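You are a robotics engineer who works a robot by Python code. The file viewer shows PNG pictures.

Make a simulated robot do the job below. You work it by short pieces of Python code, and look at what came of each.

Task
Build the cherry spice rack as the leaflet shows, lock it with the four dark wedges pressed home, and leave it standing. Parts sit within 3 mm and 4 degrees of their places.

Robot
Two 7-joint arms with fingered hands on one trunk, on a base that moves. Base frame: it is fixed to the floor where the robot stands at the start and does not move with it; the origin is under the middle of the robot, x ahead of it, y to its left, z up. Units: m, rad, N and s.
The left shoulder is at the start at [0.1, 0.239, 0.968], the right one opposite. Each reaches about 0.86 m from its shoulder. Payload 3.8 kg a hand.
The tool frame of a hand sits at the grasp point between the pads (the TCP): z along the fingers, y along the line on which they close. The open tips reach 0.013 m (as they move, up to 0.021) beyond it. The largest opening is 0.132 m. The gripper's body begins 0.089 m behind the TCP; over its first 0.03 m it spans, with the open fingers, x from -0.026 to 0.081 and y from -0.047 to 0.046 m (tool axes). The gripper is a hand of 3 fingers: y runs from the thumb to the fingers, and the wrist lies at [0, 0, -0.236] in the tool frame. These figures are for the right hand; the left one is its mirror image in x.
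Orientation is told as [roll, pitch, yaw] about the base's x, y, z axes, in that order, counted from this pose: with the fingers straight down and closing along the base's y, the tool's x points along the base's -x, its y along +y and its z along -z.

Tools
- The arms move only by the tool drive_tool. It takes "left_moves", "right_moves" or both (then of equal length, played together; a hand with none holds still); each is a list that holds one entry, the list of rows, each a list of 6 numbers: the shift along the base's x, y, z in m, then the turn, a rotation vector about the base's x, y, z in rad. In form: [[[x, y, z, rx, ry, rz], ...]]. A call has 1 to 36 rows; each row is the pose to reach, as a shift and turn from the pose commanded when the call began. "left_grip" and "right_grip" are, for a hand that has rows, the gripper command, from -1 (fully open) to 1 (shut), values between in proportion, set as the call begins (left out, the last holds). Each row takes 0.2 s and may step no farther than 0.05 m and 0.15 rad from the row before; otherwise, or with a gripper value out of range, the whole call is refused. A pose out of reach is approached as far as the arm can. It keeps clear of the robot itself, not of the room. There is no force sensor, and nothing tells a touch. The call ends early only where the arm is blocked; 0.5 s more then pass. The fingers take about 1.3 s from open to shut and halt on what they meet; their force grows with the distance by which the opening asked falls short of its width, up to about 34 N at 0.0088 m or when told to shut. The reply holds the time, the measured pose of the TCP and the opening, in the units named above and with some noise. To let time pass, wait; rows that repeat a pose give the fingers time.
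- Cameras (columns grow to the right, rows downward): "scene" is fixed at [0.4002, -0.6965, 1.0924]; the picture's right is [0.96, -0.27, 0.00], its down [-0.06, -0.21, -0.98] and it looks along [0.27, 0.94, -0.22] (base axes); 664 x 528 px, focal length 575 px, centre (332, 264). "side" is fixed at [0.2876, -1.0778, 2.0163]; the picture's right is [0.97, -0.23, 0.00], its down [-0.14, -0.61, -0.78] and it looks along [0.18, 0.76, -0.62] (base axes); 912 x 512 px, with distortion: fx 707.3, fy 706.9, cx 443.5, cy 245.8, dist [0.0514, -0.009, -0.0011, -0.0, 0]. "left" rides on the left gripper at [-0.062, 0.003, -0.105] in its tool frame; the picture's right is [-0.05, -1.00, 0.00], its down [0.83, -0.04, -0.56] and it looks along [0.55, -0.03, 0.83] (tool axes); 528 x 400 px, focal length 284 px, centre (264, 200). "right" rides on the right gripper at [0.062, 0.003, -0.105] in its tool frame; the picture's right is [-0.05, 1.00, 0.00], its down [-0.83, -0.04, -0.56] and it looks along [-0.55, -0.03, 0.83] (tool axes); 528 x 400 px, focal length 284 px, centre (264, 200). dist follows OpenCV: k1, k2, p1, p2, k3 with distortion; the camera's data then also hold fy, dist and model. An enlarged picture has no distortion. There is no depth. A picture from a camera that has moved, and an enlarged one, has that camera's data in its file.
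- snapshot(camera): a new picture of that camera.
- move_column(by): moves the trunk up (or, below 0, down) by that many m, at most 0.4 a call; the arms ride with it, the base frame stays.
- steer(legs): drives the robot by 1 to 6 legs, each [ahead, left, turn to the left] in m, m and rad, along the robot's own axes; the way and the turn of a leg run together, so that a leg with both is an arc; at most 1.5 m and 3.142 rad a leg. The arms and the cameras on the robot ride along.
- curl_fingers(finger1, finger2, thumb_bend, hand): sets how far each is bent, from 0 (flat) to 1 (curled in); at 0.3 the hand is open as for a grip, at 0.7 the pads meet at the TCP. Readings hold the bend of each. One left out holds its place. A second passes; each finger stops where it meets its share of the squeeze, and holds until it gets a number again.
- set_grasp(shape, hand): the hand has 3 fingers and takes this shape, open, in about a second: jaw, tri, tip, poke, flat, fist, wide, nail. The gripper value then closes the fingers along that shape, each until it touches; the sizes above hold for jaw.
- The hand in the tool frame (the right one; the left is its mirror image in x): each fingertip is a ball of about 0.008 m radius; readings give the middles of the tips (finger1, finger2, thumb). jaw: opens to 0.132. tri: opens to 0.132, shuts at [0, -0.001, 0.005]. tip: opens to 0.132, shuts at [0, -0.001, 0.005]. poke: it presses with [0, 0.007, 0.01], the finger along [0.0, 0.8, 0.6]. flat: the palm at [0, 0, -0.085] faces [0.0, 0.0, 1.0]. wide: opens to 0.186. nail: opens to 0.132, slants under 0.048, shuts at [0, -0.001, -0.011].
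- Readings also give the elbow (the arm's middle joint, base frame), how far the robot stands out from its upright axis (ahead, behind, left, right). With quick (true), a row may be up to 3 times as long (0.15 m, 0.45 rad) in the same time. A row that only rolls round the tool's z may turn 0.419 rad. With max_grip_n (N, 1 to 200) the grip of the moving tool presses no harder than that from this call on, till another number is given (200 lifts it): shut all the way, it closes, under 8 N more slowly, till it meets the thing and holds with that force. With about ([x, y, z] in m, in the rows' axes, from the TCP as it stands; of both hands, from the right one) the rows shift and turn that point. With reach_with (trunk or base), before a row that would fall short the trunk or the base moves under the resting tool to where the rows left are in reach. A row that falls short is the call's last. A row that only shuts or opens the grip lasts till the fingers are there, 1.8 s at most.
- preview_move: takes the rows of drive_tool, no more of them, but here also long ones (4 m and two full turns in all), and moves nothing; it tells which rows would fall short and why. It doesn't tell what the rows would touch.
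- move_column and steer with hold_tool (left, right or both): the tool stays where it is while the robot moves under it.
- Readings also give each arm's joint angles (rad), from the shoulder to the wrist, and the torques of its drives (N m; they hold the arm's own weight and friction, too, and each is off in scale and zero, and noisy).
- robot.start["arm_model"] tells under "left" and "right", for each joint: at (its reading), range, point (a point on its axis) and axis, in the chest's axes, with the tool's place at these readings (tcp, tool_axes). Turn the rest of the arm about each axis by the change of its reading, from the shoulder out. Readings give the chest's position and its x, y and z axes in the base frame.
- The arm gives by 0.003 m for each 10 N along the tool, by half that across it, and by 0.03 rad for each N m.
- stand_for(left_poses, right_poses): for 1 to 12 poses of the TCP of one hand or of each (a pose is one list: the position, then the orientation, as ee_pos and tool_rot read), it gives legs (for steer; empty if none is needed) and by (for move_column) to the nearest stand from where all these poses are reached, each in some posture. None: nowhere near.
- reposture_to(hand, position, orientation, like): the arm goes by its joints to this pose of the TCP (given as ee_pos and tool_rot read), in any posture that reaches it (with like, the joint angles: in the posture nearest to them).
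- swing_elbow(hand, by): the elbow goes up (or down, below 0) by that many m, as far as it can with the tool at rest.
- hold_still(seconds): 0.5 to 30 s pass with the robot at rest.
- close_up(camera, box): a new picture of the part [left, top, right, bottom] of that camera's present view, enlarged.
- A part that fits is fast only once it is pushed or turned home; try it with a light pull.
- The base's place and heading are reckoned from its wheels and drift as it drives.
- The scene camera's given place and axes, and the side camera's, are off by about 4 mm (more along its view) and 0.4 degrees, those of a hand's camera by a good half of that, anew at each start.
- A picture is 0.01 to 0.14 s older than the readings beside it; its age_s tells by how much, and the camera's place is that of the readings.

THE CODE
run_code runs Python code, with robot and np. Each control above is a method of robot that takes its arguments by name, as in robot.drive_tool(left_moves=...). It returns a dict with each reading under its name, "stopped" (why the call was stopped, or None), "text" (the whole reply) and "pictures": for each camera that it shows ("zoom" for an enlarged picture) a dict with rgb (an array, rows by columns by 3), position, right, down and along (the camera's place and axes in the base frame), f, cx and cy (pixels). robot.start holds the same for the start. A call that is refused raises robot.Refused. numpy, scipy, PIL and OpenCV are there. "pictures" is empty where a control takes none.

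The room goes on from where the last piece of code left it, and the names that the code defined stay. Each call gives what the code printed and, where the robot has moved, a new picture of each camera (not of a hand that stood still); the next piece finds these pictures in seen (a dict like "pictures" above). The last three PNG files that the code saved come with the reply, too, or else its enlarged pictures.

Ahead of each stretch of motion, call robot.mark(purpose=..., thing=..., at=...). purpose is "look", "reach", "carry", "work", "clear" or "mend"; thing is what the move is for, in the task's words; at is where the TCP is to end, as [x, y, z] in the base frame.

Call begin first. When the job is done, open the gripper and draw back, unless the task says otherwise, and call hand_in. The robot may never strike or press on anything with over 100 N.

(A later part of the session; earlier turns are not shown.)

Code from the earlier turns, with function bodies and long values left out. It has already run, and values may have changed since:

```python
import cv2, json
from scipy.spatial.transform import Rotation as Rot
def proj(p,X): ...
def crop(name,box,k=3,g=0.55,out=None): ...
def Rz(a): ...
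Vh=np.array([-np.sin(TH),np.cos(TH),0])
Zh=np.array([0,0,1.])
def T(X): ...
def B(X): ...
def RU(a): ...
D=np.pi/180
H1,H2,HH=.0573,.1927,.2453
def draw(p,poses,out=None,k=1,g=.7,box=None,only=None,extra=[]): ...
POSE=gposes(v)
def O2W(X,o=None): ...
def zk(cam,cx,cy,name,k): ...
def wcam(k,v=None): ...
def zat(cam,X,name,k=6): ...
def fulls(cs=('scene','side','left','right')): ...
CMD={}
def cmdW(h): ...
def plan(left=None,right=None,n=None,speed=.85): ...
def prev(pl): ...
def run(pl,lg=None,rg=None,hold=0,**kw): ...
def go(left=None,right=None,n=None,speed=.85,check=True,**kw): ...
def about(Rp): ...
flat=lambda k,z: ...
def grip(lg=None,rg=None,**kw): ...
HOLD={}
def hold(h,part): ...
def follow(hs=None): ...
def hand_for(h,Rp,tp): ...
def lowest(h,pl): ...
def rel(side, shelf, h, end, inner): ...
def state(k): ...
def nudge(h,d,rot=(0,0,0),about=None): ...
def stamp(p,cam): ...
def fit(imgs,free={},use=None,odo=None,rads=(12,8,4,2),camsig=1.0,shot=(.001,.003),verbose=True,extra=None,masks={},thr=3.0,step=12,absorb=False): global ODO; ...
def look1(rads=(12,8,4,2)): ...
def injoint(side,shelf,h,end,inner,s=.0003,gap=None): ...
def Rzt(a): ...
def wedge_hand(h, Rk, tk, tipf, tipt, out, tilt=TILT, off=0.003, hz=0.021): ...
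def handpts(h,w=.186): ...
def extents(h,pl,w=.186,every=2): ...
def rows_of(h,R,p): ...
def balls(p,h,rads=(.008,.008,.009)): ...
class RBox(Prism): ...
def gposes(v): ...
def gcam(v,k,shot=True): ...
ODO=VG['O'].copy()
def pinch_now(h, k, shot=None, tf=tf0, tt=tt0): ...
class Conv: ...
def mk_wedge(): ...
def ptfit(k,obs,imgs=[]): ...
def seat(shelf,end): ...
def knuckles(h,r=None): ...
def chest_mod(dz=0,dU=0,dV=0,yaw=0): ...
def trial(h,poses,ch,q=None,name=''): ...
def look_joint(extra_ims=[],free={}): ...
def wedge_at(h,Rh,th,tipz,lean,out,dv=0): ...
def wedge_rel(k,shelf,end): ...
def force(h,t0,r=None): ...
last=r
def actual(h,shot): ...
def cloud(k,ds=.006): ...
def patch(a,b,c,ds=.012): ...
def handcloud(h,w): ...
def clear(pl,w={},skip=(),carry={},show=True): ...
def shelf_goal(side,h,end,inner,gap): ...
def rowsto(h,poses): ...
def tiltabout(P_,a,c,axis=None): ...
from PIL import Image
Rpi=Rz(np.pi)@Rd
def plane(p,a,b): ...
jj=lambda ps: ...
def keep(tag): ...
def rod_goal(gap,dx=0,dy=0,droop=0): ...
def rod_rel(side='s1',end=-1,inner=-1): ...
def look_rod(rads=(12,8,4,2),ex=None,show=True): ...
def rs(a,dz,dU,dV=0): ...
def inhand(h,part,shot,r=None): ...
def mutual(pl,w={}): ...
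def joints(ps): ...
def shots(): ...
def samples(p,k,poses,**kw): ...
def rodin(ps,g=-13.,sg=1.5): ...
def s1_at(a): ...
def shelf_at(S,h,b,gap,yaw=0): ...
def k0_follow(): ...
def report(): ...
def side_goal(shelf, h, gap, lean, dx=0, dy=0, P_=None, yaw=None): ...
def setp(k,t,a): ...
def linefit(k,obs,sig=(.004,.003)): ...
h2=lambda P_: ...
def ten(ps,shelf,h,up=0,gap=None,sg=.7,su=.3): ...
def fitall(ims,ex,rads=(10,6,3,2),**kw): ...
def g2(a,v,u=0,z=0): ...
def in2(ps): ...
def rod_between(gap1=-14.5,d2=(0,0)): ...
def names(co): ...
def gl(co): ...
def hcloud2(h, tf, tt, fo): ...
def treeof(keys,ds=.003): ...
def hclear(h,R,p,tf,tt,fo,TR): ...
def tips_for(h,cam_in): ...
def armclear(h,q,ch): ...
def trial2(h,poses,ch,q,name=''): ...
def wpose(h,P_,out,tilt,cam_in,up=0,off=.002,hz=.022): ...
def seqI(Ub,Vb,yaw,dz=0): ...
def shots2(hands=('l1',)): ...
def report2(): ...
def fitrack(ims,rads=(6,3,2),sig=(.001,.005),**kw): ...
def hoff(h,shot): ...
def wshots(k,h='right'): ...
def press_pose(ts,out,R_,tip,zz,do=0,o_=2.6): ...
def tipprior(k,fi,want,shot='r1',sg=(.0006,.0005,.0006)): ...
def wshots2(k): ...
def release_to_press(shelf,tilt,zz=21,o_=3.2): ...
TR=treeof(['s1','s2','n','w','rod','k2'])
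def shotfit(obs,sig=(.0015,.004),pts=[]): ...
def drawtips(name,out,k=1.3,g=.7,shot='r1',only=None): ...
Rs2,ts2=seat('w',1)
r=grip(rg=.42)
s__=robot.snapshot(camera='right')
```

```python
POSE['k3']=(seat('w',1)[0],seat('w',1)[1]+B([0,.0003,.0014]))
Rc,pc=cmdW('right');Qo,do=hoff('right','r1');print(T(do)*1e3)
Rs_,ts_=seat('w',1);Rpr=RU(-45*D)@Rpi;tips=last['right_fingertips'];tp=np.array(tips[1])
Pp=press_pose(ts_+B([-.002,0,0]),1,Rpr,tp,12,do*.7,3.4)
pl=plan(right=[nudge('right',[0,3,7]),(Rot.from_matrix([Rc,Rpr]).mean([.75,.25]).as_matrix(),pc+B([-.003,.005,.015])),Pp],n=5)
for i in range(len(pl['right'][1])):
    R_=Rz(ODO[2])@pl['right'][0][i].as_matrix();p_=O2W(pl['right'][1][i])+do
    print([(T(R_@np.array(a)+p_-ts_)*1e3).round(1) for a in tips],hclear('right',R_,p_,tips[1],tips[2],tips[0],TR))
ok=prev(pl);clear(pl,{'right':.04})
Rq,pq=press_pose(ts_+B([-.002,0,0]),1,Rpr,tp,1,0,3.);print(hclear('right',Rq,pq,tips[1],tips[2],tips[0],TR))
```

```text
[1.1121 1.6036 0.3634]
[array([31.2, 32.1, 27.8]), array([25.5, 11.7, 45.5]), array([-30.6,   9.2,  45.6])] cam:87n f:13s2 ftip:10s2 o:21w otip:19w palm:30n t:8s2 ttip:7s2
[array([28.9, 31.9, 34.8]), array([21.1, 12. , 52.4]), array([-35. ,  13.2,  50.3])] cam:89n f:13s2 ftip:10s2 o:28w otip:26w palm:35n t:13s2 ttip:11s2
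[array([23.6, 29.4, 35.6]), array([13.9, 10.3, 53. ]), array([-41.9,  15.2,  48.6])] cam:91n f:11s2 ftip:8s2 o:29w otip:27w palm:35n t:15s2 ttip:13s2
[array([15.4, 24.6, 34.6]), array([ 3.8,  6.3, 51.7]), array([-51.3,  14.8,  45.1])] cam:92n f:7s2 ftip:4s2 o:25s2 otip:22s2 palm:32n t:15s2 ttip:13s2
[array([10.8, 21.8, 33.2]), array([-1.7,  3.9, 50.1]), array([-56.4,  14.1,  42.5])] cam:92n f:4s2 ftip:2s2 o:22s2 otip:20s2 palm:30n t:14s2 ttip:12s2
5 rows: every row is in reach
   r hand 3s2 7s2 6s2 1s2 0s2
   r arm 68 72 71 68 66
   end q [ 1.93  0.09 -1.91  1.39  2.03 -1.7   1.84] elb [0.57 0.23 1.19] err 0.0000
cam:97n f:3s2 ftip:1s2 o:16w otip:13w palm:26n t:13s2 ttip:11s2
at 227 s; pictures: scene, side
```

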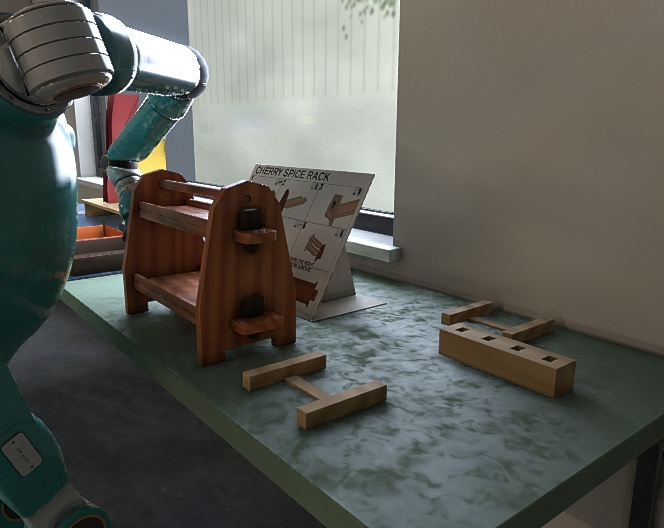

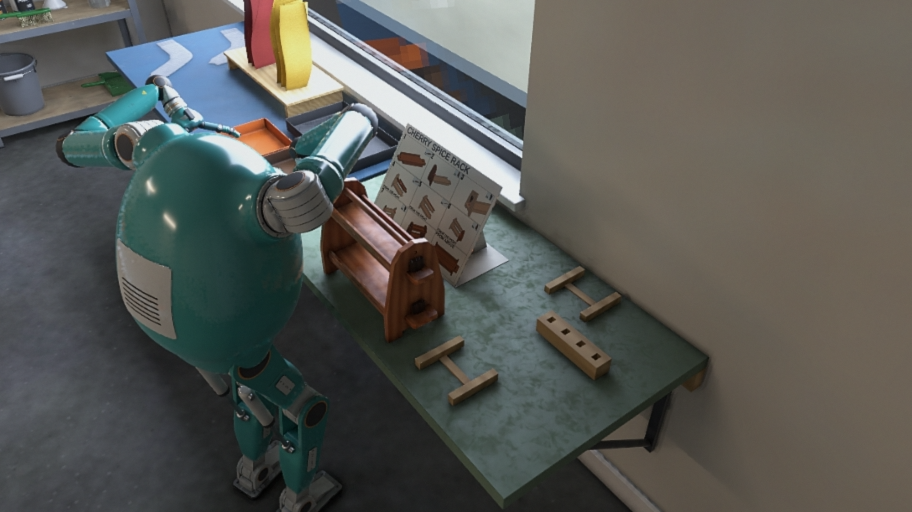

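```python
Pp=press_pose(ts_+B([-.002,0,0]),1,Rpr,tp,11,do*.7,4.6)
pl=plan(right=[nudge('right',[0,2,7]),(Rot.from_matrix([Rc,Rpr]).mean([.75,.25]).as_matrix(),pc+B([-.003,.004,.014])),Pp],n=5);prev(pl)
robot.mark(purpose='reach',thing='dark wedge, to press it',at=list(map(float,pl['right'][1][-1])))
r=run(pl);print(r['right_fingertips']);fulls();ims=wshots2('k3')
fit(['r1','r2','l2','l3'],{},use=['s2','n','w','s1','k2'],rads=(8,4,2),shot=(.002,.004))
fit(['r1','r2','l2','l3'],{'k3':(.0006,.0006,.002,.02,.02,.02),'s2':(.0005,.003),'w':(.0005,.003)},use=['s2','n','w','s1','k3','k2'],rads=(4,3,2),shot=(.002,.004),thr=2.)
wedge_rel('k3','w',1);rel('s2','w',H1,1,1);inhand('right','k3','r1');inhand('right','s2','r1')
drawtips('r2','o1.png',1.6);drawtips('l3','o2.png',1.6)
```

```text
5 rows: every row is in reach
t 230.3 stopped None
  l T [0.349  0.7067 0.9508] w 0.1854 q [-0.12  1.18  0.48  1.75 -1.02  1.72  0.13] elb [0.026 0.751 1.056]
  r T [0.512  0.3074 0.8601] w 0.054 q [ 1.96  0.08 -1.94  1.37  2.07 -1.68  1.82] elb [0.562 0.238 1.199]
   right lag mm [-0.6  1.1  1.7] deg [-0.21  0.04 -0.07]
[[0.0121, 0.0351, 0.0059], [-0.0129, 0.0349, 0.0053], [-0.0004, -0.0362, 0.0038]]
  in/found/all r1:s2 49/50/66 r1:n 4/6/11 r1:w 33/37/37 r1:k2 9/13/16 r2:s2 32/35/37 r2:w 41/50/53 l2:s2 62/64/83 l2:n 3/3/20 l2:w 20/21/23 l2:s1 21/31/32 l2:k2 4/5/12 l3:s2 91/91/102 l3:w 36/43/45
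  cam {'right': [0.8, 1.1, -0.7, 5.4, 3.2, -3.3], 'left[': [0.0, -0.8, -0.8, -0.4, 0.4, 0.8]}
  k3 moved [-0.55  0.46 -0.09] [ 0.71 -0.14  0.17] sd [0.2 0.4 0.3] [0.85 0.34 0.9 ]
  s2 moved [-0.01 -0.45 -0.04] [-0.06  0.01 -0.05] sd [0.3 0.3 0.2] [0.12 0.09 0.11]
  w moved [ 0.06 -0.09 -0.06] [ 0.04 -0.13 -0.05] sd [0.3 0.3 0.3] [0.1  0.12 0.1 ]
  in/found/all r1:s2 52/53/68 r1:n 4/8/11 r1:w 34/37/37 r1:k3 12/16/17 r1:k2 10/16/16 r2:s2 32/36/37 r2:w 44/51/53 r2:k3 28/33/39 l2:s2 62/66/82 l2:n 4/5/20 l2:w 20/23/24 l2:s1 19/31/31 l2:k3 5/7/9 l2:k2 4/6/12 l3:s2 94/94/101 l3:w 38/46/46 l3:k3 20/25/34
  cam {'right': [1.3, 0.9, -0.6, 3.6, 0.6, -3.5], 'left[': [0.2, -0.7, -0.4, -0.3, -0.2, 0.7]}
  wedge tip vs hole mm [ -0.7   1.3 -33.7] head [-0.7  0.8  1.3] turn [ 0.7 -0.   0.2]
  tenon end vs slot: across -0.20  up -0.61  gap -54.22 mm; turn about U,V,Z [-0.15 -0.12  0.21]
  tips in k3 [array([11.8, 21.6, 30.8]), array([11.7,  4.5, 49.1]), array([-59.4,  14.4,  41.4])] hand z in part [-0.003 -0.716 -0.698] hand x [-0.002  0.698 -0.716]
  tips in s2 [array([ 10.8,  96.5, -36. ]), array([ 10.7, 114.7, -18.8]), array([-60.5, 106.9, -28.1])] hand z in part [ 0.004 -0.705  0.71 ] hand x [-0.006 -0.71  -0.705]
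at 230 s; pictures: scene, right, side, o1.png, o2.png
```

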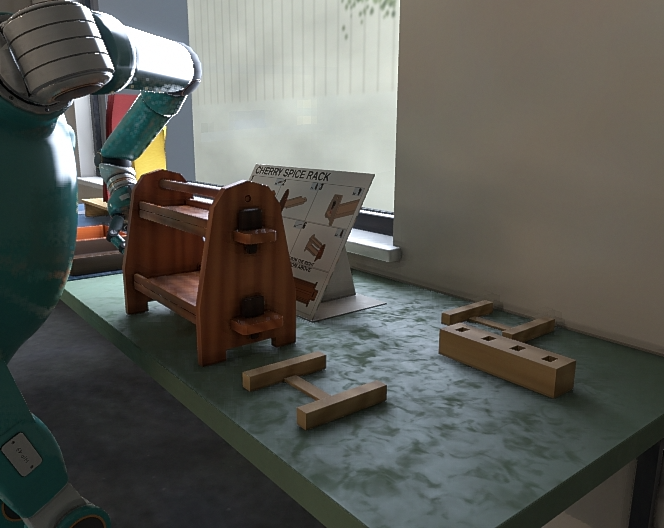

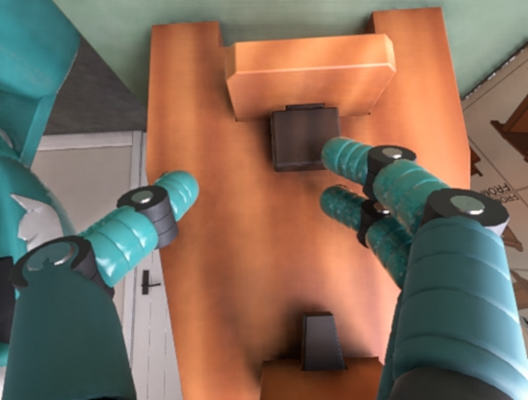

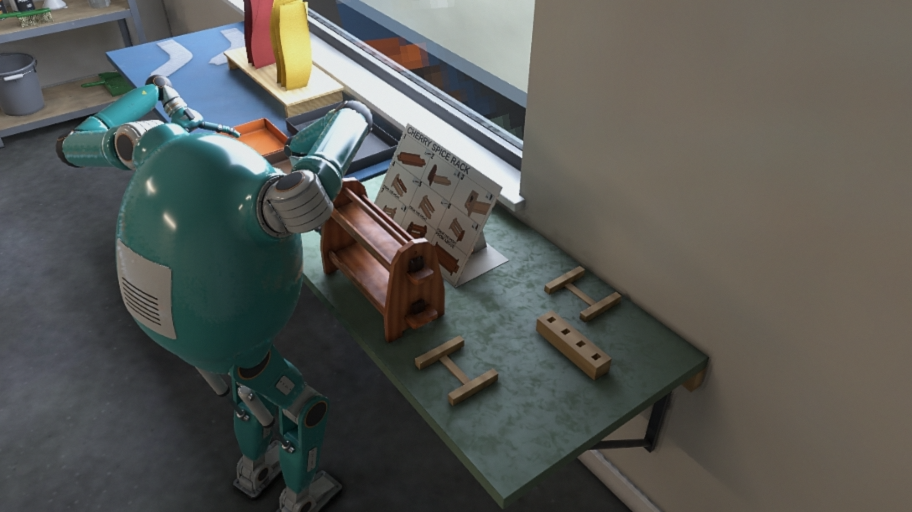

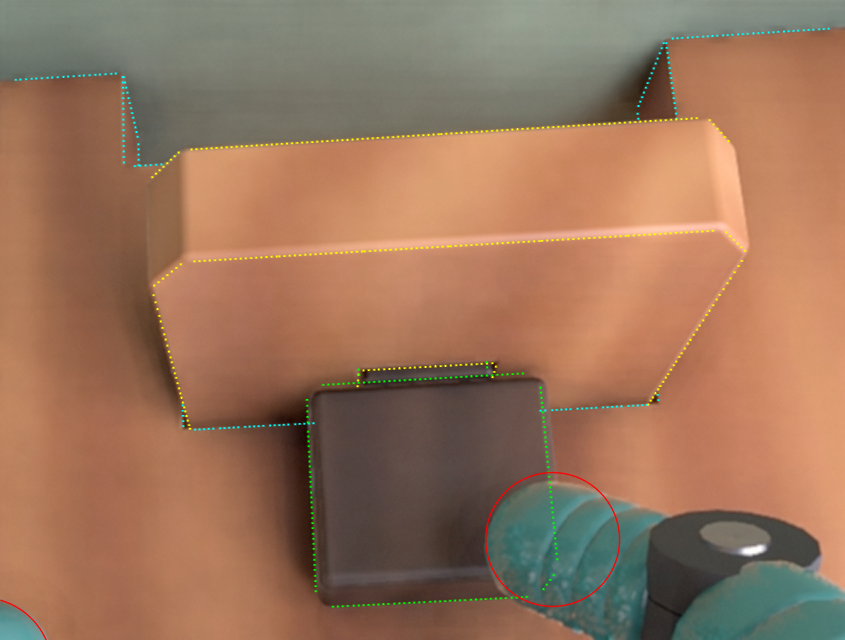

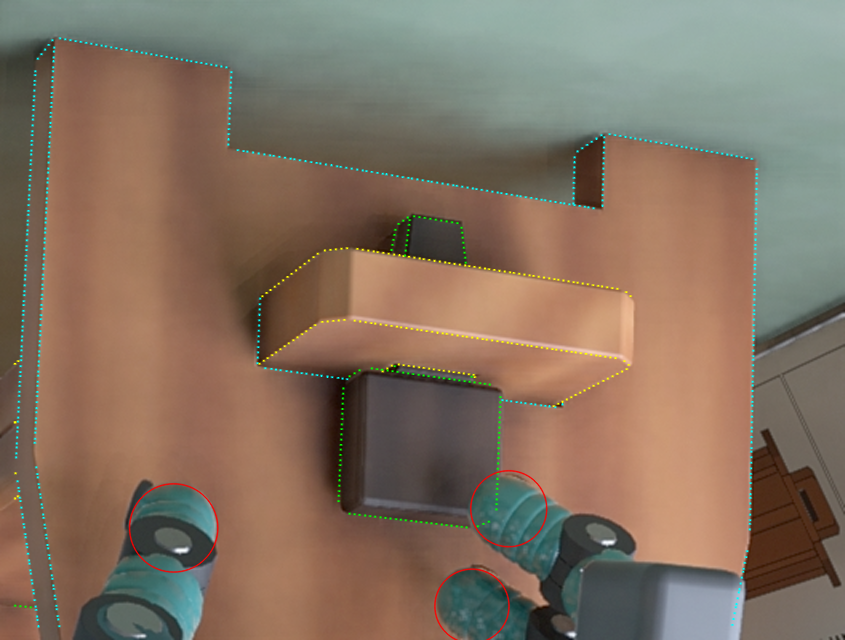

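```python
pl=rowsto('right',[nudge('right',[u_,v_,z_]) for u_,v_,z_ in[(-7,0,-1),(-13,0,-3.5),(-14.5,0,-8),(-15,-.4,-12),(-15.5,-1,-16),(-16,-1.6,-19.2)]]);prev(pl)
tr0=np.array(last['right_joint torques'])
robot.mark(purpose='work',thing='dark wedge, pressed home',at=list(map(float,pl['right'][1][-1])))
r=run(pl);force('right',tr0);print(r['right_fingertips']);fulls()
Rs2,ts2=seat('w',1);POSE['k3']=(Rs2,ts2+Vh*.0004);ims=wshots2('k3')
fit(['r1','r2','l2','l3'],{},use=['s2','n','w','s1','k2'],rads=(10,5,2),shot=(.002,.006))
fit(['r1','r2','l2','l3'],{'k3':(.0006,.0006,.002,.02,.02,.02),'s2':(.0005,.003),'w':(.0005,.003)},use=['s2','n','w','s1','k3','k2'],rads=(4,3,2),shot=(.002,.006),thr=2.)
wedge_rel('k3','w',1);rel('s2','w',H1,1,1);inhand('right','k3','r1')
draw(wcam('r2'),POSE,'o1.png',1.6,.7);crop('l3',(0,0,528,400),1.6,.7,'o2.png')
```

```text
6 rows: every row is in reach
t 231.9 stopped None
  l T [0.3494 0.7066 0.9507] w 0.1854 q [-0.12  1.18  0.47  1.75 -1.03  1.72  0.13] elb [0.026 0.751 1.056]
  r T [0.4988 0.3057 0.8477] w 0.0545 q [ 1.94  0.04 -1.95  1.37  2.06 -1.67  1.87] elb [0.555 0.246 1.189]
   right lag mm [2.1 1.2 8.5] deg [-1.07 -1.6  -0.06]
  force by right hand ~ [ -2.9   1.  -23.9]
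[[0.0121, 0.0351, 0.0059], [-0.0117, 0.0356, 0.0038], [-0.0004, -0.0362, 0.0038]]
  in/found/all r1:s2 73/75/87 r1:w 31/35/37 r1:k2 7/11/17 r2:s2 43/50/55 r2:w 35/46/51 l2:s2 60/61/82 l2:n 5/7/20 l2:w 18/19/22 l2:s1 18/31/32 l2:k2 2/6/12 l3:s2 82/82/97 l3:w 32/40/44
  cam {'right': [2.1, 0.2, 0.8, 0.5, -2.5, -1.6], 'left[': [0.7, -0.2, 0.7, 0.7, 1.2, 2.1]}
  k3 moved [-0.58  0.5   0.24] [-0.04 -0.41 -0.79] sd [0.2 0.4 0.3] [0.87 0.4  1.03]
  s2 moved [-0.08  0.2   0.18] [ 0.03 -0.03  0.05] sd [0.3 0.3 0.2] [0.12 0.1  0.12]
  w moved [-0.05 -0.46  0.1 ] [-0.04 -0.09  0.02] sd [0.3 0.3 0.4] [0.11 0.12 0.11]
  in/found/all r1:s2 73/77/87 r1:w 35/37/37 r1:k3 14/16/18 r1:k2 13/15/17 r2:s2 48/54/56 r2:w 35/49/51 r2:k3 14/26/35 l2:s2 60/61/82 l2:n 5/8/20 l2:w 18/20/22 l2:s1 18/31/32 l2:k3 8/8/9 l2:k2 3/6/12 l3:s2 84/84/98 l3:w 34/42/43 l3:k3 18/29/35
  cam {'right': [2.0, 0.6, 0.8, 2.2, -2.3, -1.7], 'left[': [0.1, -0.3, 0.5, 0.4, 1.8, 2.7]}
  wedge tip vs hole mm [ -0.3   1.4 -34.7] head [-0.5  1.4  0.3] turn [ 0.  -0.3 -0.8]
  tenon end vs slot: across -0.15  up -0.86  gap -53.58 mm; turn about U,V,Z [-0.22 -0.17  0.18]
  tips in k3 [array([-3.2, 19.3, 21.1]), array([-2.9,  4.2, 39.7]), array([-74.6,  11.2,  30.4])] hand z in part [ 0.02  -0.718 -0.695] hand x [ 0.004  0.695 -0.719]
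at 232 s; pictures: scene, right, side, o1.png, o2.png
```

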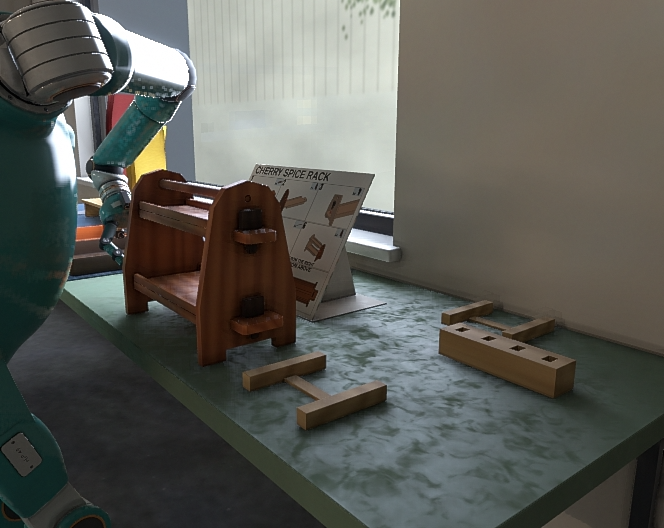

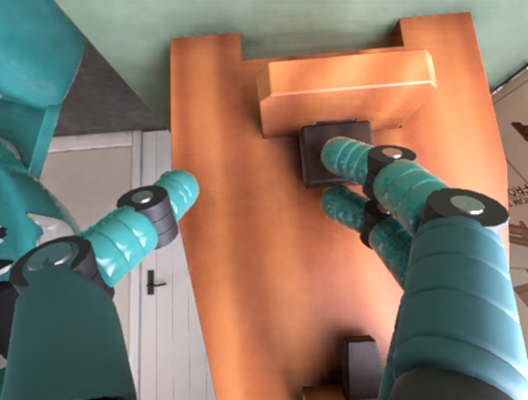

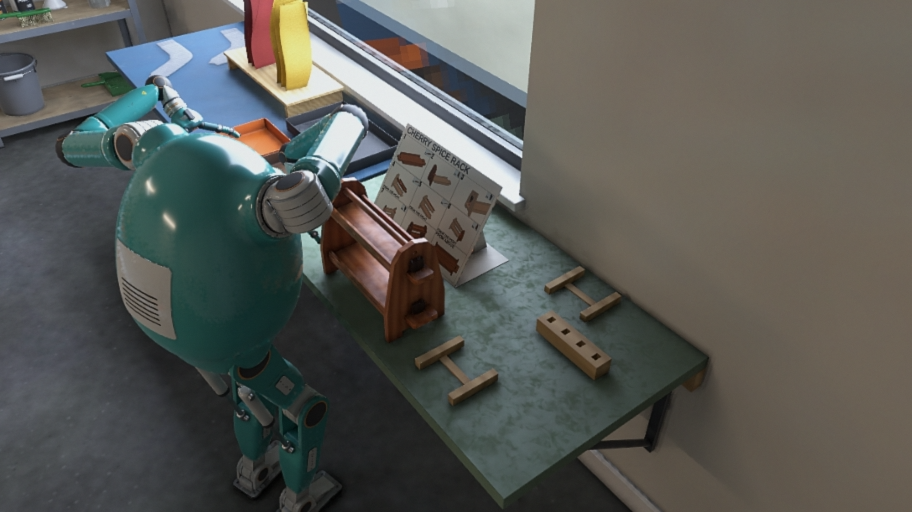

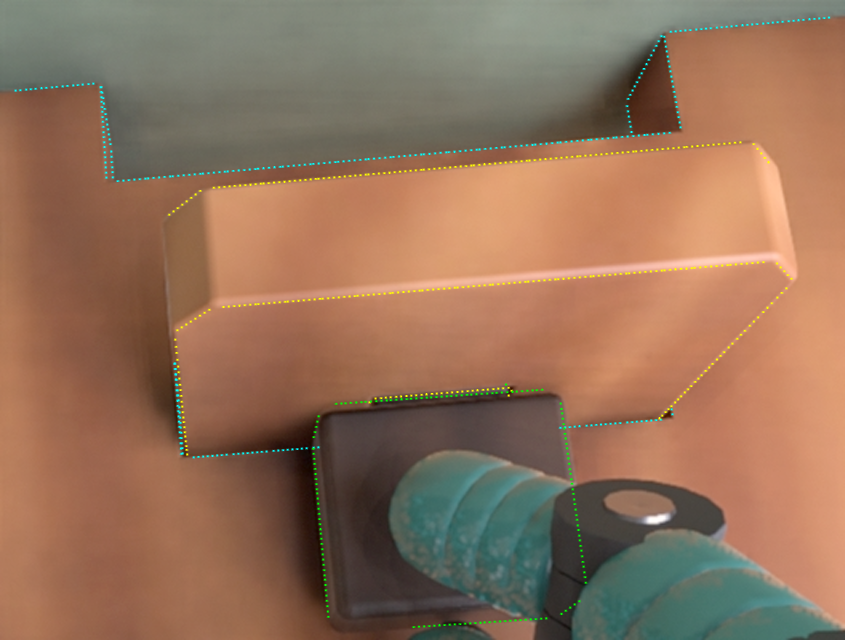

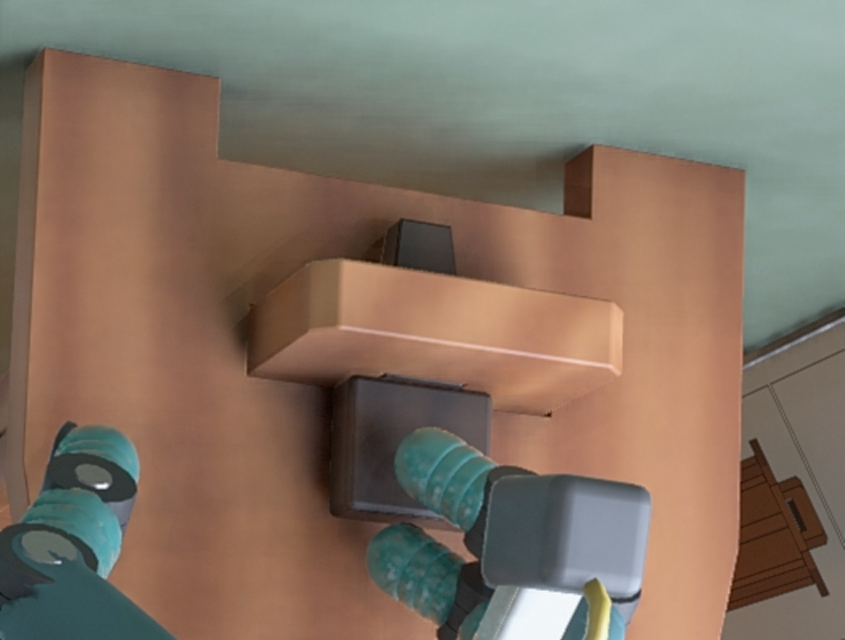

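```python
Rc,pc=cmdW('right')
W=[nudge('right',[1,3,13]),nudge('right',[6,30,26]),(RU(-34*D)@Rpi,B([.535,.385,.93]))]
pl=plan(right=W,n=6);ok=prev(pl);clear(pl,{'right':.054})
if ok:
    robot.mark(purpose='clear',thing='cherry spice rack',at=list(map(float,pl['right'][1][-1])))
    r=run(pl);fulls()
    POSE['k3']=seat('w',1)
    ims=[zk('right',264,200,'r1',1),zat('right',POSE['k3'][1],'r2',3),zat('right',POSE['k2'][1],'r3',2.5),zat('left',POSE['s2'][1]+Zh*.14,'l2',2),zat('left',POSE['k3'][1],'l3',6),zat('left',POSE['k2'][1],'l4',6)]
    crop('r1',(0,0,528,400),1.6,.8,'o1.png');crop('r2',(0,0,528,400),1.6,.8,'o2.png');crop('l2',(0,0,528,400),1.6,.8,'o3.png')
```

```text
6 rows: every row is in reach
   r hand 1s2 23k3 35n 37n 40 45
   r arm 65 78 93 110 128 136
   end q [ 2.04  0.07 -1.75  1.18  2.05 -1.75  1.71] elb [0.55 0.24 1.23] err 0.0000
t 233.5 stopped None
  l T [0.3502 0.7082 0.9512] w 0.1854 q [-0.12  1.18  0.47  1.75 -1.03  1.72  0.13] elb [0.026 0.751 1.056]
  r T [0.533  0.392  0.9319] w 0.0538 q [ 2.07  0.06 -1.79  1.18  2.09 -1.73  1.7 ] elb [0.542 0.249 1.238]
   right lag mm [1.  0.6 2. ] deg [ 0.02 -0.05 -0.23]
at 234 s; pictures: scene, right, side, o1.png, o2.png, o3.png
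```

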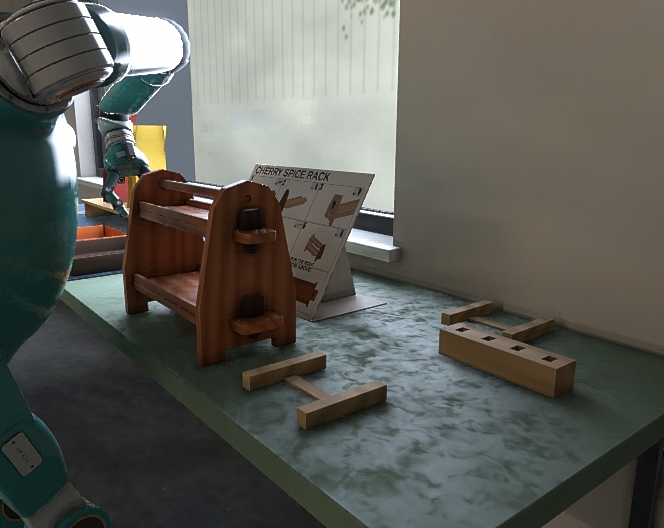

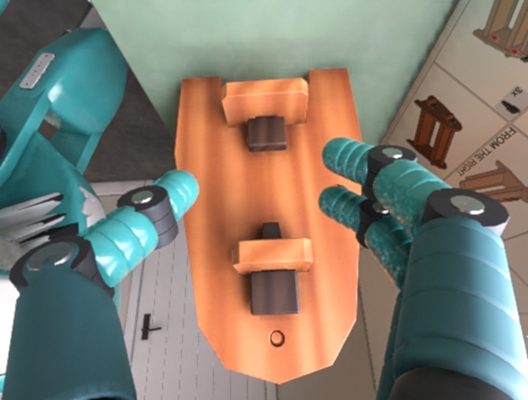

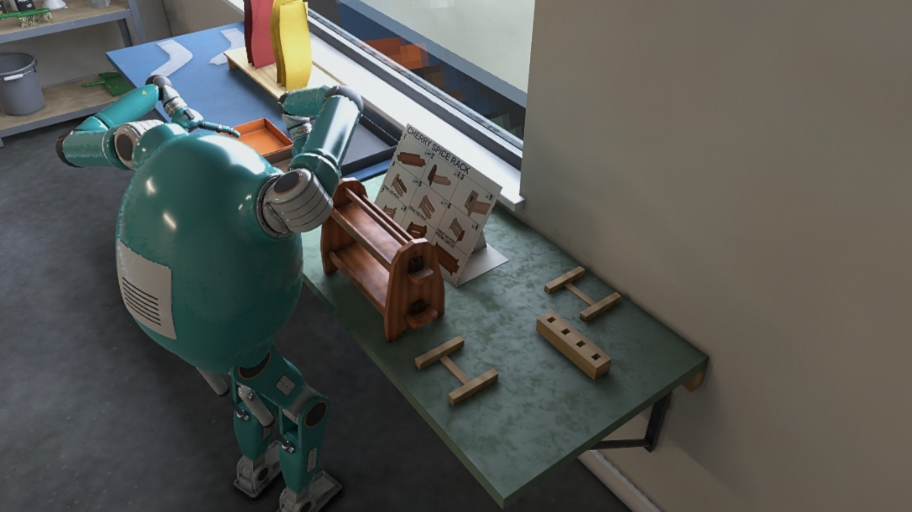

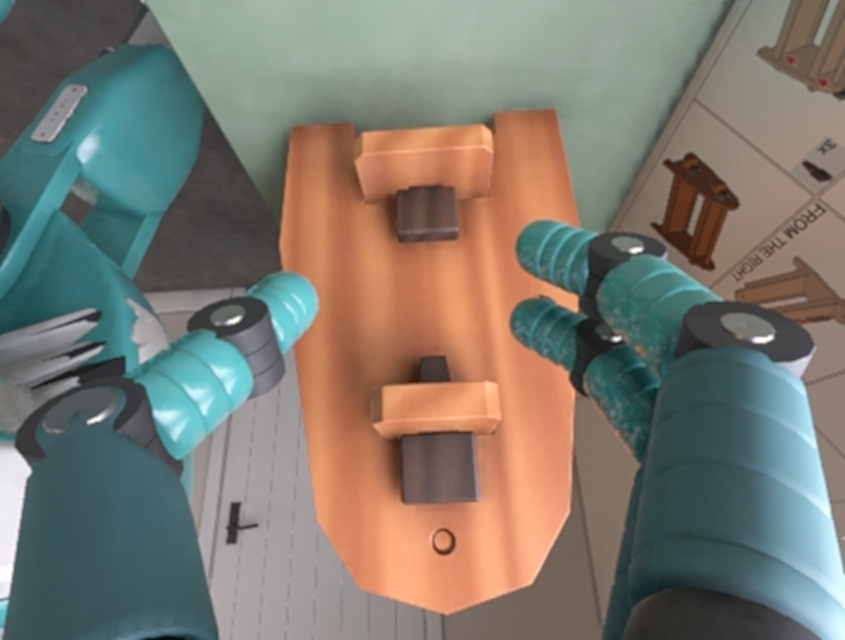

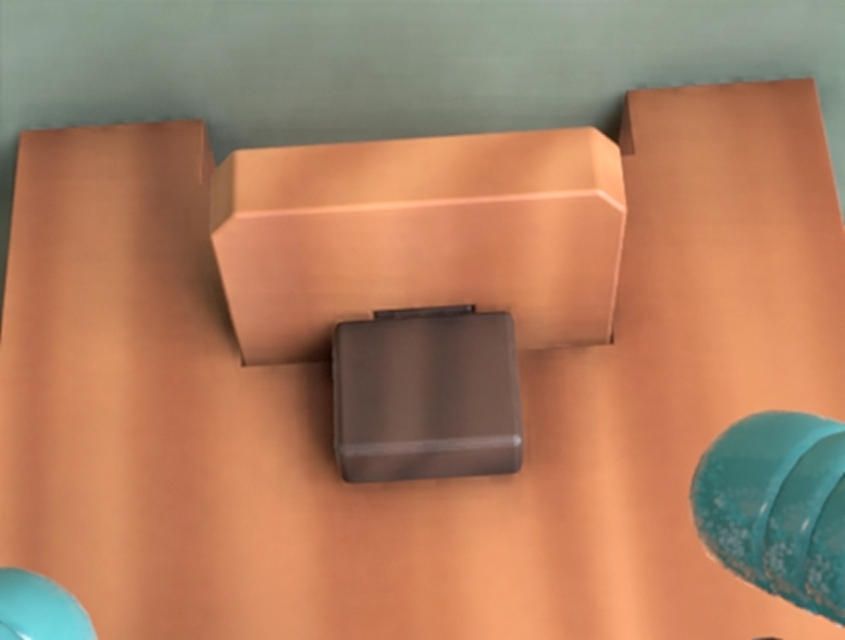

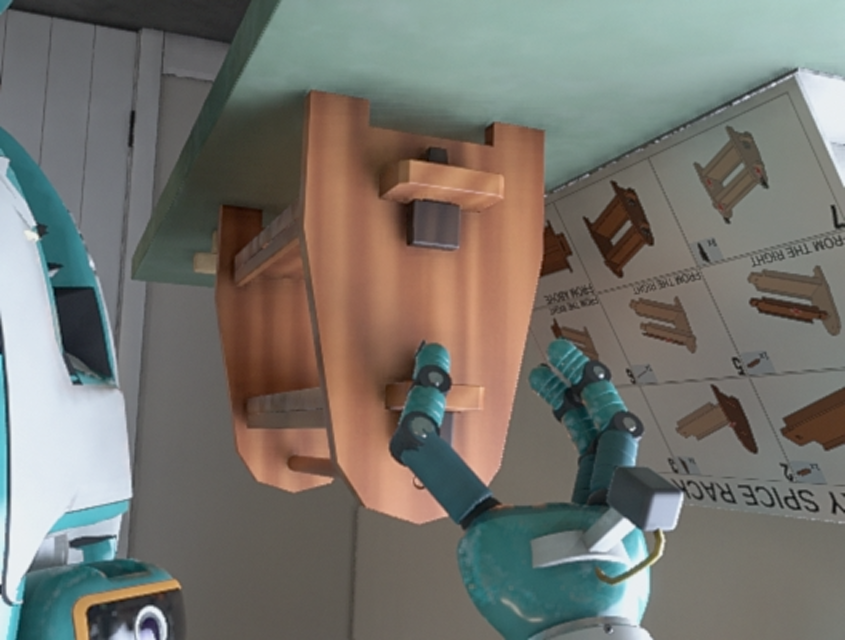

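```python
c2=POSE['s2'][1]+POSE['s2'][0]@[0,.13,0]
for k_,sh_,e_ in(('k0','w',-1),('k1','n',-1),('k2','n',1),('k3','w',1)):POSE[k_]=seat(sh_,e_)
ims=['r1','r2','r3','l2','l3',zat('scene',c2+Zh*.07,'sc',5),zat('scene',c2-Zh*.06,'sd',5),zat('scene',POSE['s1'][1]+Zh*.14,'sa',2.8),zat('scene',POSE['k0'][1],'sk0',6),zat('scene',POSE['k1'][1],'sk1',6),zat('side',c2-Vh*.06,'dr',6),zat('side',POSE['s1'][1]+Zh*.14,'da',6)]
allp=['s1','s2','w','n','rod','k0','k1','k2','k3']
fit(['r1','r2','r3','l2','l3'],{},use=['s2','n','w','s1'],rads=(8,4,2),shot=(.002,.004))
fit(ims,{k:((.001,.005) if k[0]!='k' else(.001,.015)) for k in allp},use=allp,rads=(4,2.5,1.5),shot=(.002,.004),thr=2.)
report2()
for k_,sh_,e_ in(('k0','w',-1),('k1','n',-1),('k2','n',1),('k3','w',1)):print(k_,end='');wedge_rel(k_,sh_,e_)
a=crop('sk0',(170,110,490,420),2,.5);b=crop('sk1',(170,110,490,420),2,.5);Image.fromarray(np.hstack([a,b])).save('o1.png')
a=crop('l3',(130,80,400,320),2.4,.7);b=crop('r3',(130,80,400,320),2.4,.8);Image.fromarray(np.hstack([a,b])).save('o2.png')
draw(wcam('sa'),POSE,'o3.png',1.4,.6)
```

```text
in/found/all r1:s2 56/60/71 r1:n 4/17/18 r1:w 18/18/18 r2:s2 38/41/44 r2:w 35/45/45 r3:s2 34/36/46 r3:n 15/24/39 l2:s2 75/75/82 l2:n 10/11/20 l2:w 18/19/22 l2:s1 20/31/31 l3:s2 95/95/101 l3:w 37/43/43
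  cam {'right': [1.8, -0.8, 0.7, 5.1, -3.5, 0.2], 'left[': [1.2, 0.3, -0.7, 0.8, 0.3, 1.3]}
  s1 moved [-0.02 -0.47  0.05] [0.09 0.02 0.05] sd [0.3 0.3 0.3] [0.04 0.04 0.05]
  s2 moved [-0.02  0.06 -0.02] [-0.19 -0.09  0.17] sd [0.3 0.4 0.3] [0.09 0.05 0.1 ]
  w moved [0.01 1.05 0.24] [0.04 0.13 0.08] sd [0.3 0.3 0.3] [0.03 0.07 0.03]
  n moved [-0.06  0.46  0.53] [ 0.02 -0.03  0.08] sd [0.3 0.3 0.3] [0.03 0.08 0.04]
  rod moved [-0.04  0.   -0.1 ] [ 0.05 -0.    0.03] sd [0.3 1.  0.3] [0.08 0.29 0.11]
  k0 moved [-0.27 -0.04 -0.41] [ 0.19 -0.77 -0.23] sd [0.4 0.5 0.3] [0.5  0.32 0.65]
  k1 moved [-0.24 -0.83  0.05] [-0.01 -0.01 -0.01] sd [0.3 0.4 0.3] [0.67 0.41 0.71]
  k2 moved [-0.37  0.49  0.53] [-0.71 -0.04 -0.07] sd [0.3 0.7 0.3] [0.74 0.23 0.85]
  k3 moved [ 0.03 -0.1  -0.5 ] [ 0.27 -0.27 -0.42] sd [0.3 0.5 0.4] [0.61 0.33 0.72]
  in/found/all r1:s2 56/59/71 r1:w 18/18/18 r1:n 16/17/18 r1:k2 9/15/15 r1:k3 7/10/10 r2:s2 41/43/44 r2:w 39/45/45 r2:k3 16/26/28 r3:s2 35/37/45 r3:n 30/36/37 r3:k2 31/35/40 l2:s1 20/31/32 l2:s2 76/76/82 l2:w 20/21/23 l2:n 12/13/21 l2:rod 4/4/5 l2:k2 5/6/10 l2:k3 8/8/9 l3:s2 96/96/101 l3:w 37/42/43 l3:k3 16/27/32 sc:s1 39/42/45 sc:s2 61/67/71 sc:n 18/28/28 sc:rod 15/15/21 sd:s1 34/34/37 sd:s2 65/65/76 sd:w 24/33/34 sd:n 15/21/21 sa:s1 121/122/137 sa:s2 22/26/30 sa:w 44/55/56 sa:n 38/44/46 sa:rod 13/13/18 sa:k0 11/13/18 sa:k1 9/12/20 sk0:s1 79/84/88 sk0:w 46/54/54 sk0:k0 24/30/39 sk1:s1 70/77/86 sk1:n 55/56/59 sk1:rod 5/5/9 sk1:k1 25/33/41 dr:s1 59/66/72 dr:s2 45/46/79 dr:w 14/24/28 dr:n 41/44/46 dr:rod 22/22/22 dr:k1 5/11/20 da:s1 98/103/111 da:w 55/57/62 da:n 54/56/61 da:k0 5/6/18 da:k1 7/10/20
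  cam {'right': [0.7, -2.0, 0.1, 1.5, -0.2, 0.6], 'left[': [1.0, 0.8, -1.4, 1.5, 0.6, 1.2], 'scene': [0.3, 0.3, -0.0, 0.1, 0.1, 0.3], 'side': [-0.0, -0.2, -0.2, -0.1, 0.3, -0.2]}
  peg tip vs hole: across -0.11 up -0.69 gap -13.39 mm; axis across -0.01 up 0.13 deg
  peg tip vs hole: across -0.48 up -0.34 gap -16.21 mm; axis across -0.12 up 0.08 deg
   s1 [ 0.5391 -0.0458  0.7498] [-0.06  0.07 -0.02]
   w [0.5395 0.1119 0.8068] [-0.    0.07 -0.04]
   n [0.5395 0.1121 0.9421] [ 0.04  0.   -0.01]
   s2 [0.5398 0.2698 0.7499] [-0.01  0.02 -0.13]
  s1: upper, lower
  tenon end vs slot: across 0.10  up -0.61  gap -54.58 mm; turn about U,V,Z [ 0.1  -0.07  0.02]
  tenon end vs slot: across 0.24  up -0.29  gap -54.64 mm; turn about U,V,Z [ 0.06  0.   -0.02]
  s2: upper, lower
  tenon end vs slot: across -0.46  up -0.33  gap -54.57 mm; turn about U,V,Z [ 0.05 -0.02  0.13]
  tenon end vs slot: across -0.20  up -0.30  gap -54.39 mm; turn about U,V,Z [0.01 0.05 0.09]
k0  wedge tip vs hole mm [  0.   -1.  -35.5] head [-0.6 -1.1 -0.5] turn [ 0.1 -0.9 -0.3]
k1  wedge tip vs hole mm [ -0.4  -1.3 -35.4] head [-0.4 -1.3 -0.4] turn [-0.   0.  -0.1]
k2  wedge tip vs hole mm [ -0.1  -0.4 -35.1] head [-0.1  0.  -0.1] turn [-0.7 -0.  -0.2]
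k3  wedge tip vs hole mm [  0.5  -1.  -35.9] head [ 0.3 -1.1 -0.9] turn [ 0.2 -0.4 -0.5]
at 234 s; pictures: o1.png, o2.png, o3.png
```

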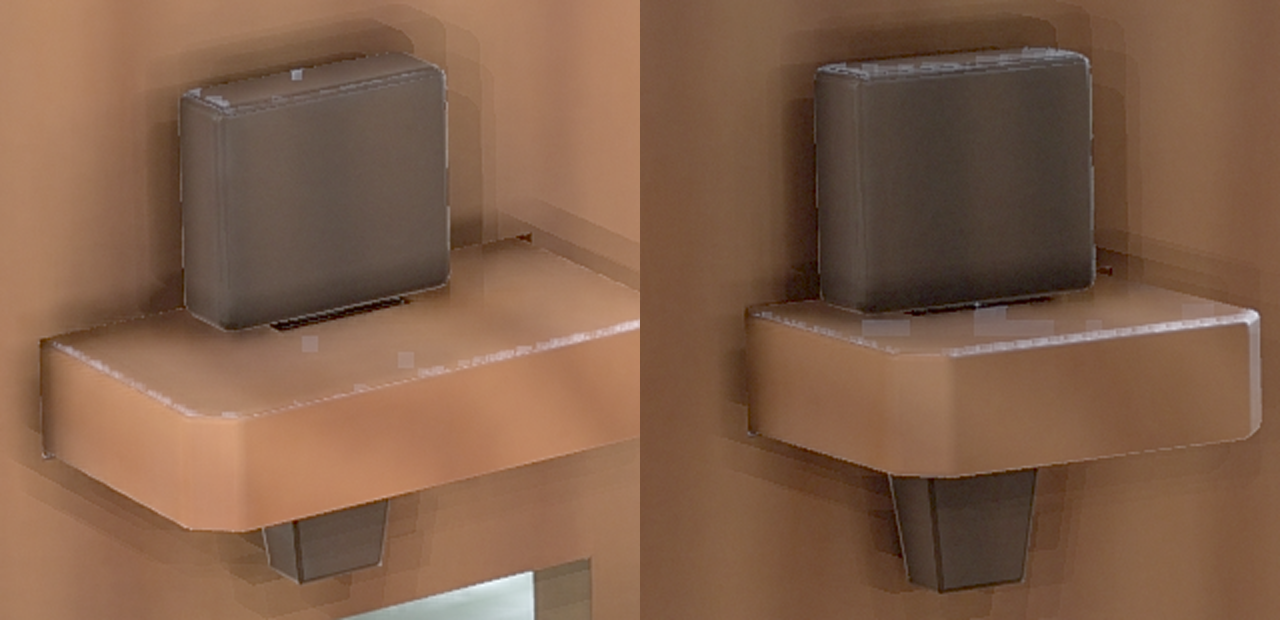

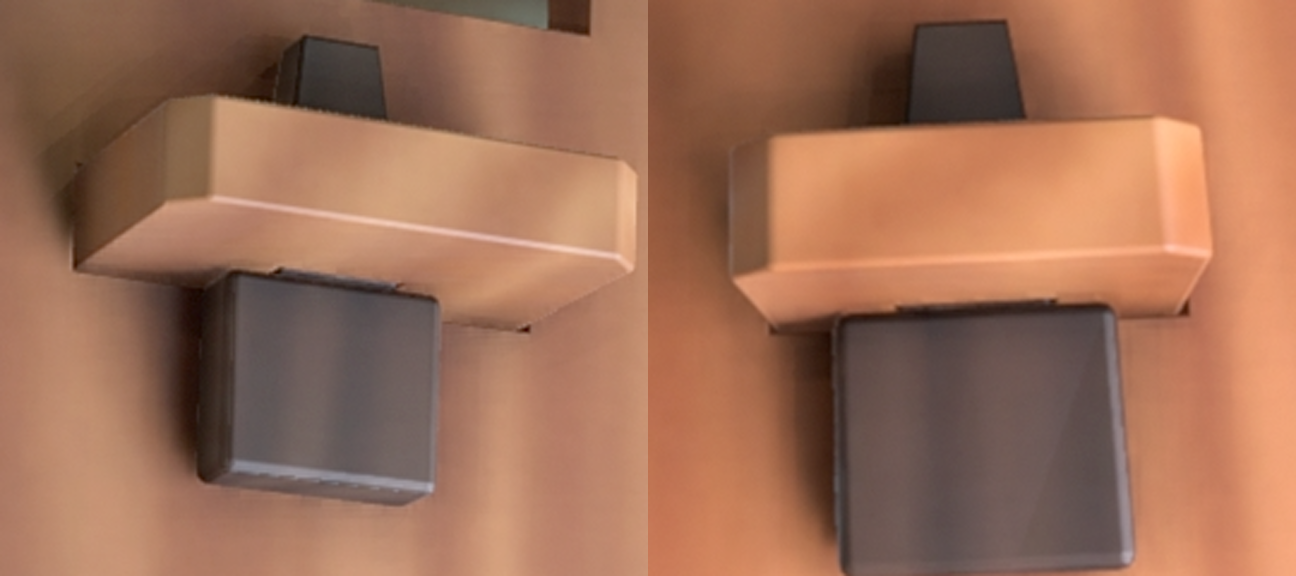

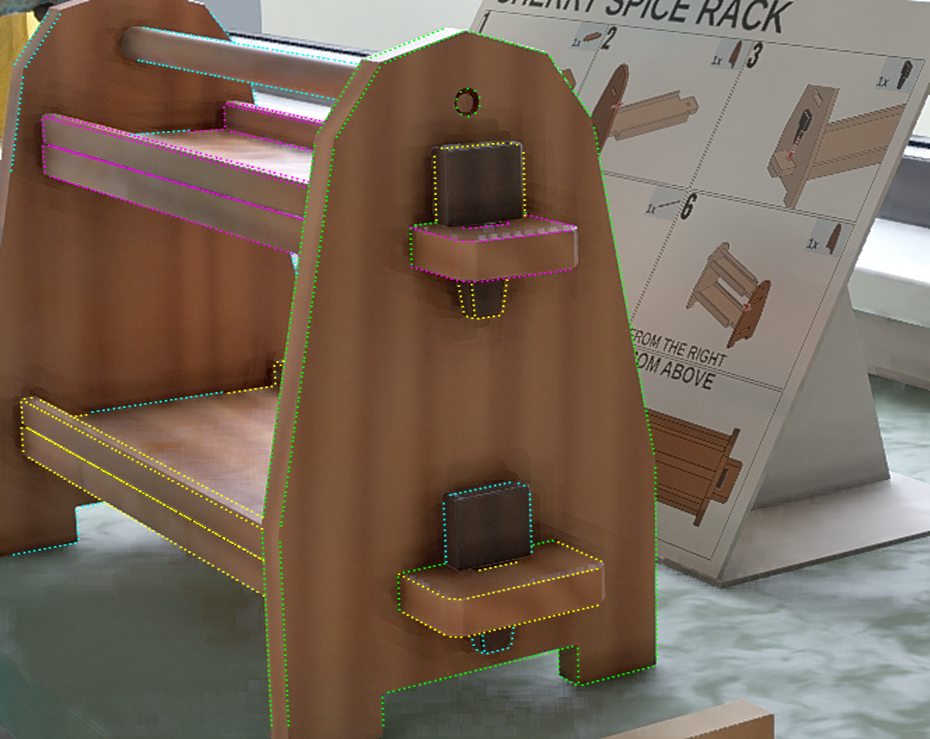

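```python
h1=POSE['s1'][1]+POSE['s1'][0]@[0,HH,.0075];h2=POSE['s2'][1]+POSE['s2'][0]@[0,HH,-.0075]
zat('scene',h1,'p1',6);zat('side',h1,'p2',6);zat('right',h2,'p3',6)
out=[]
for nm,hh in(('p1',h1),('p2',h1),('p3',h2)):
    p_=wcam(nm);u=proj(p_,hh[None])[0];w_=50 if nm!='p3' else 90;k_=420/(2*w_);bx_=(int(u[0]-w_),int(u[1]-w_),int(u[0]+w_),int(u[1]+w_))
    im=crop(nm,bx_,k_,.55)[:420,:420].copy();sg=1 if nm!='p3' else -1
    for d_,col in((0,(0,255,0)),(.002,(255,255,0)),(.004,(255,0,0))):
        v=(proj(p_,(hh+Vh*sg*d_-Zh*.0003)[None])[0]-bx_[:2])*k_;cv2.circle(im,(int(v[0]),int(v[1])),3,col,-1)
    out.append(im)
Image.fromarray(np.hstack(out)).save('o1.png')
```

```text
at 234 s; pictures: o1.png
```

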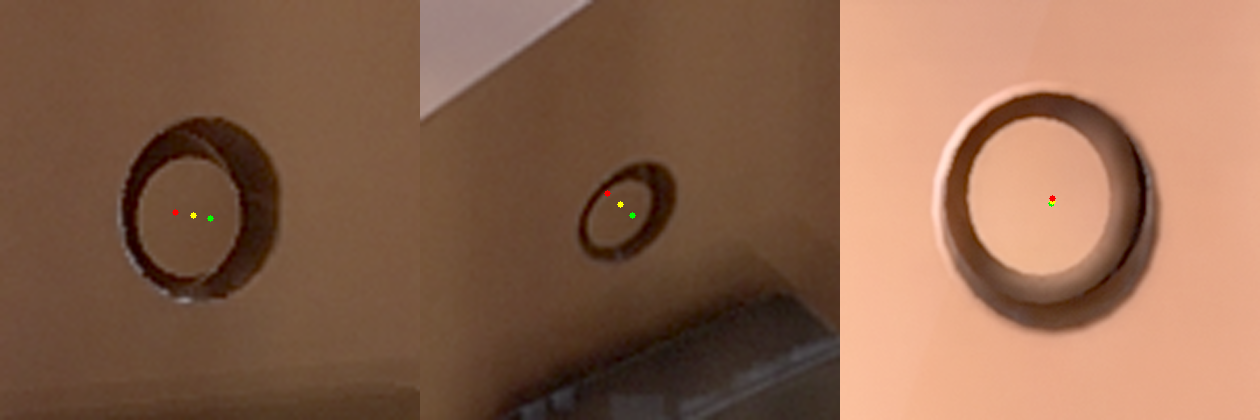

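```python
W=[(RU(-24*D)@Rpi,B([.555,.385,1.03])),(RU(-8*D)@Rpi,B([.60,.27,1.11])),(RU(6*D)@Rpi,B([.61,0,1.115])),(Rz(-15*D)@RU(22*D)@Rpi,B([.53,-.26,1.05]))]
pl=plan(right=W);ok=prev(pl);clear(pl,{'right':.132})
if ok:
    robot.mark(purpose='clear',thing='cherry spice rack',at=list(map(float,pl['right'][1][-1])))
    r=run(pl,rg=-.42);fulls()
    ims=[zat('left',POSE['s2'][1]+Zh*.14,'l2',2),zat('scene',c2+Zh*.07,'sc',5),zat('scene',c2-Zh*.06,'sd',5),zat('scene',POSE['s1'][1]+Zh*.14,'sa',2.8),zat('side',c2-Vh*.06,'dr',6),zat('side',POSE['s1'][1]+Zh*.14,'da',6)]
    fitrack(ims,rads=(4,2))
    crop('l2',(0,0,528,400),1.5,.8,'o1.png');zat('scene',POSE['w'][1]+Zh*.08,'sb',2.2);crop('sb',(0,0,664,528),1.3,.65,'o2.png')
```

```text
21 rows: right hand would fall short: row 19, 20, 21 (row 19: joint 2 at its end (1 is at the shoulder); short by 0.016 m and 0.017 rad; another posture of the arm reaches the last pose; with reach_with the robot looks for a place from which the rows are in reach)
right fingertips at the last pose, as now bent (base frame): [[0.625, -0.007, 1.05], [0.628, -0.03, 1.042], [0.557, -0.03, 1.047]]
   r hand 65 73 89 91 78 71 73 80 103 135 140 120 93 77 73 78 96 120 148 165 173
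   r arm 150 173 205 213 212 210 207 204 202 201 201 202 205 208 211 213 212 212 209 204 203
   end q [ 1.13  2.57 -1.52  1.81  2.56 -1.26 -0.15] elb [ 0.26 -0.24  1.36] err 0.0145
at 234 s; pictures: scene, side
```

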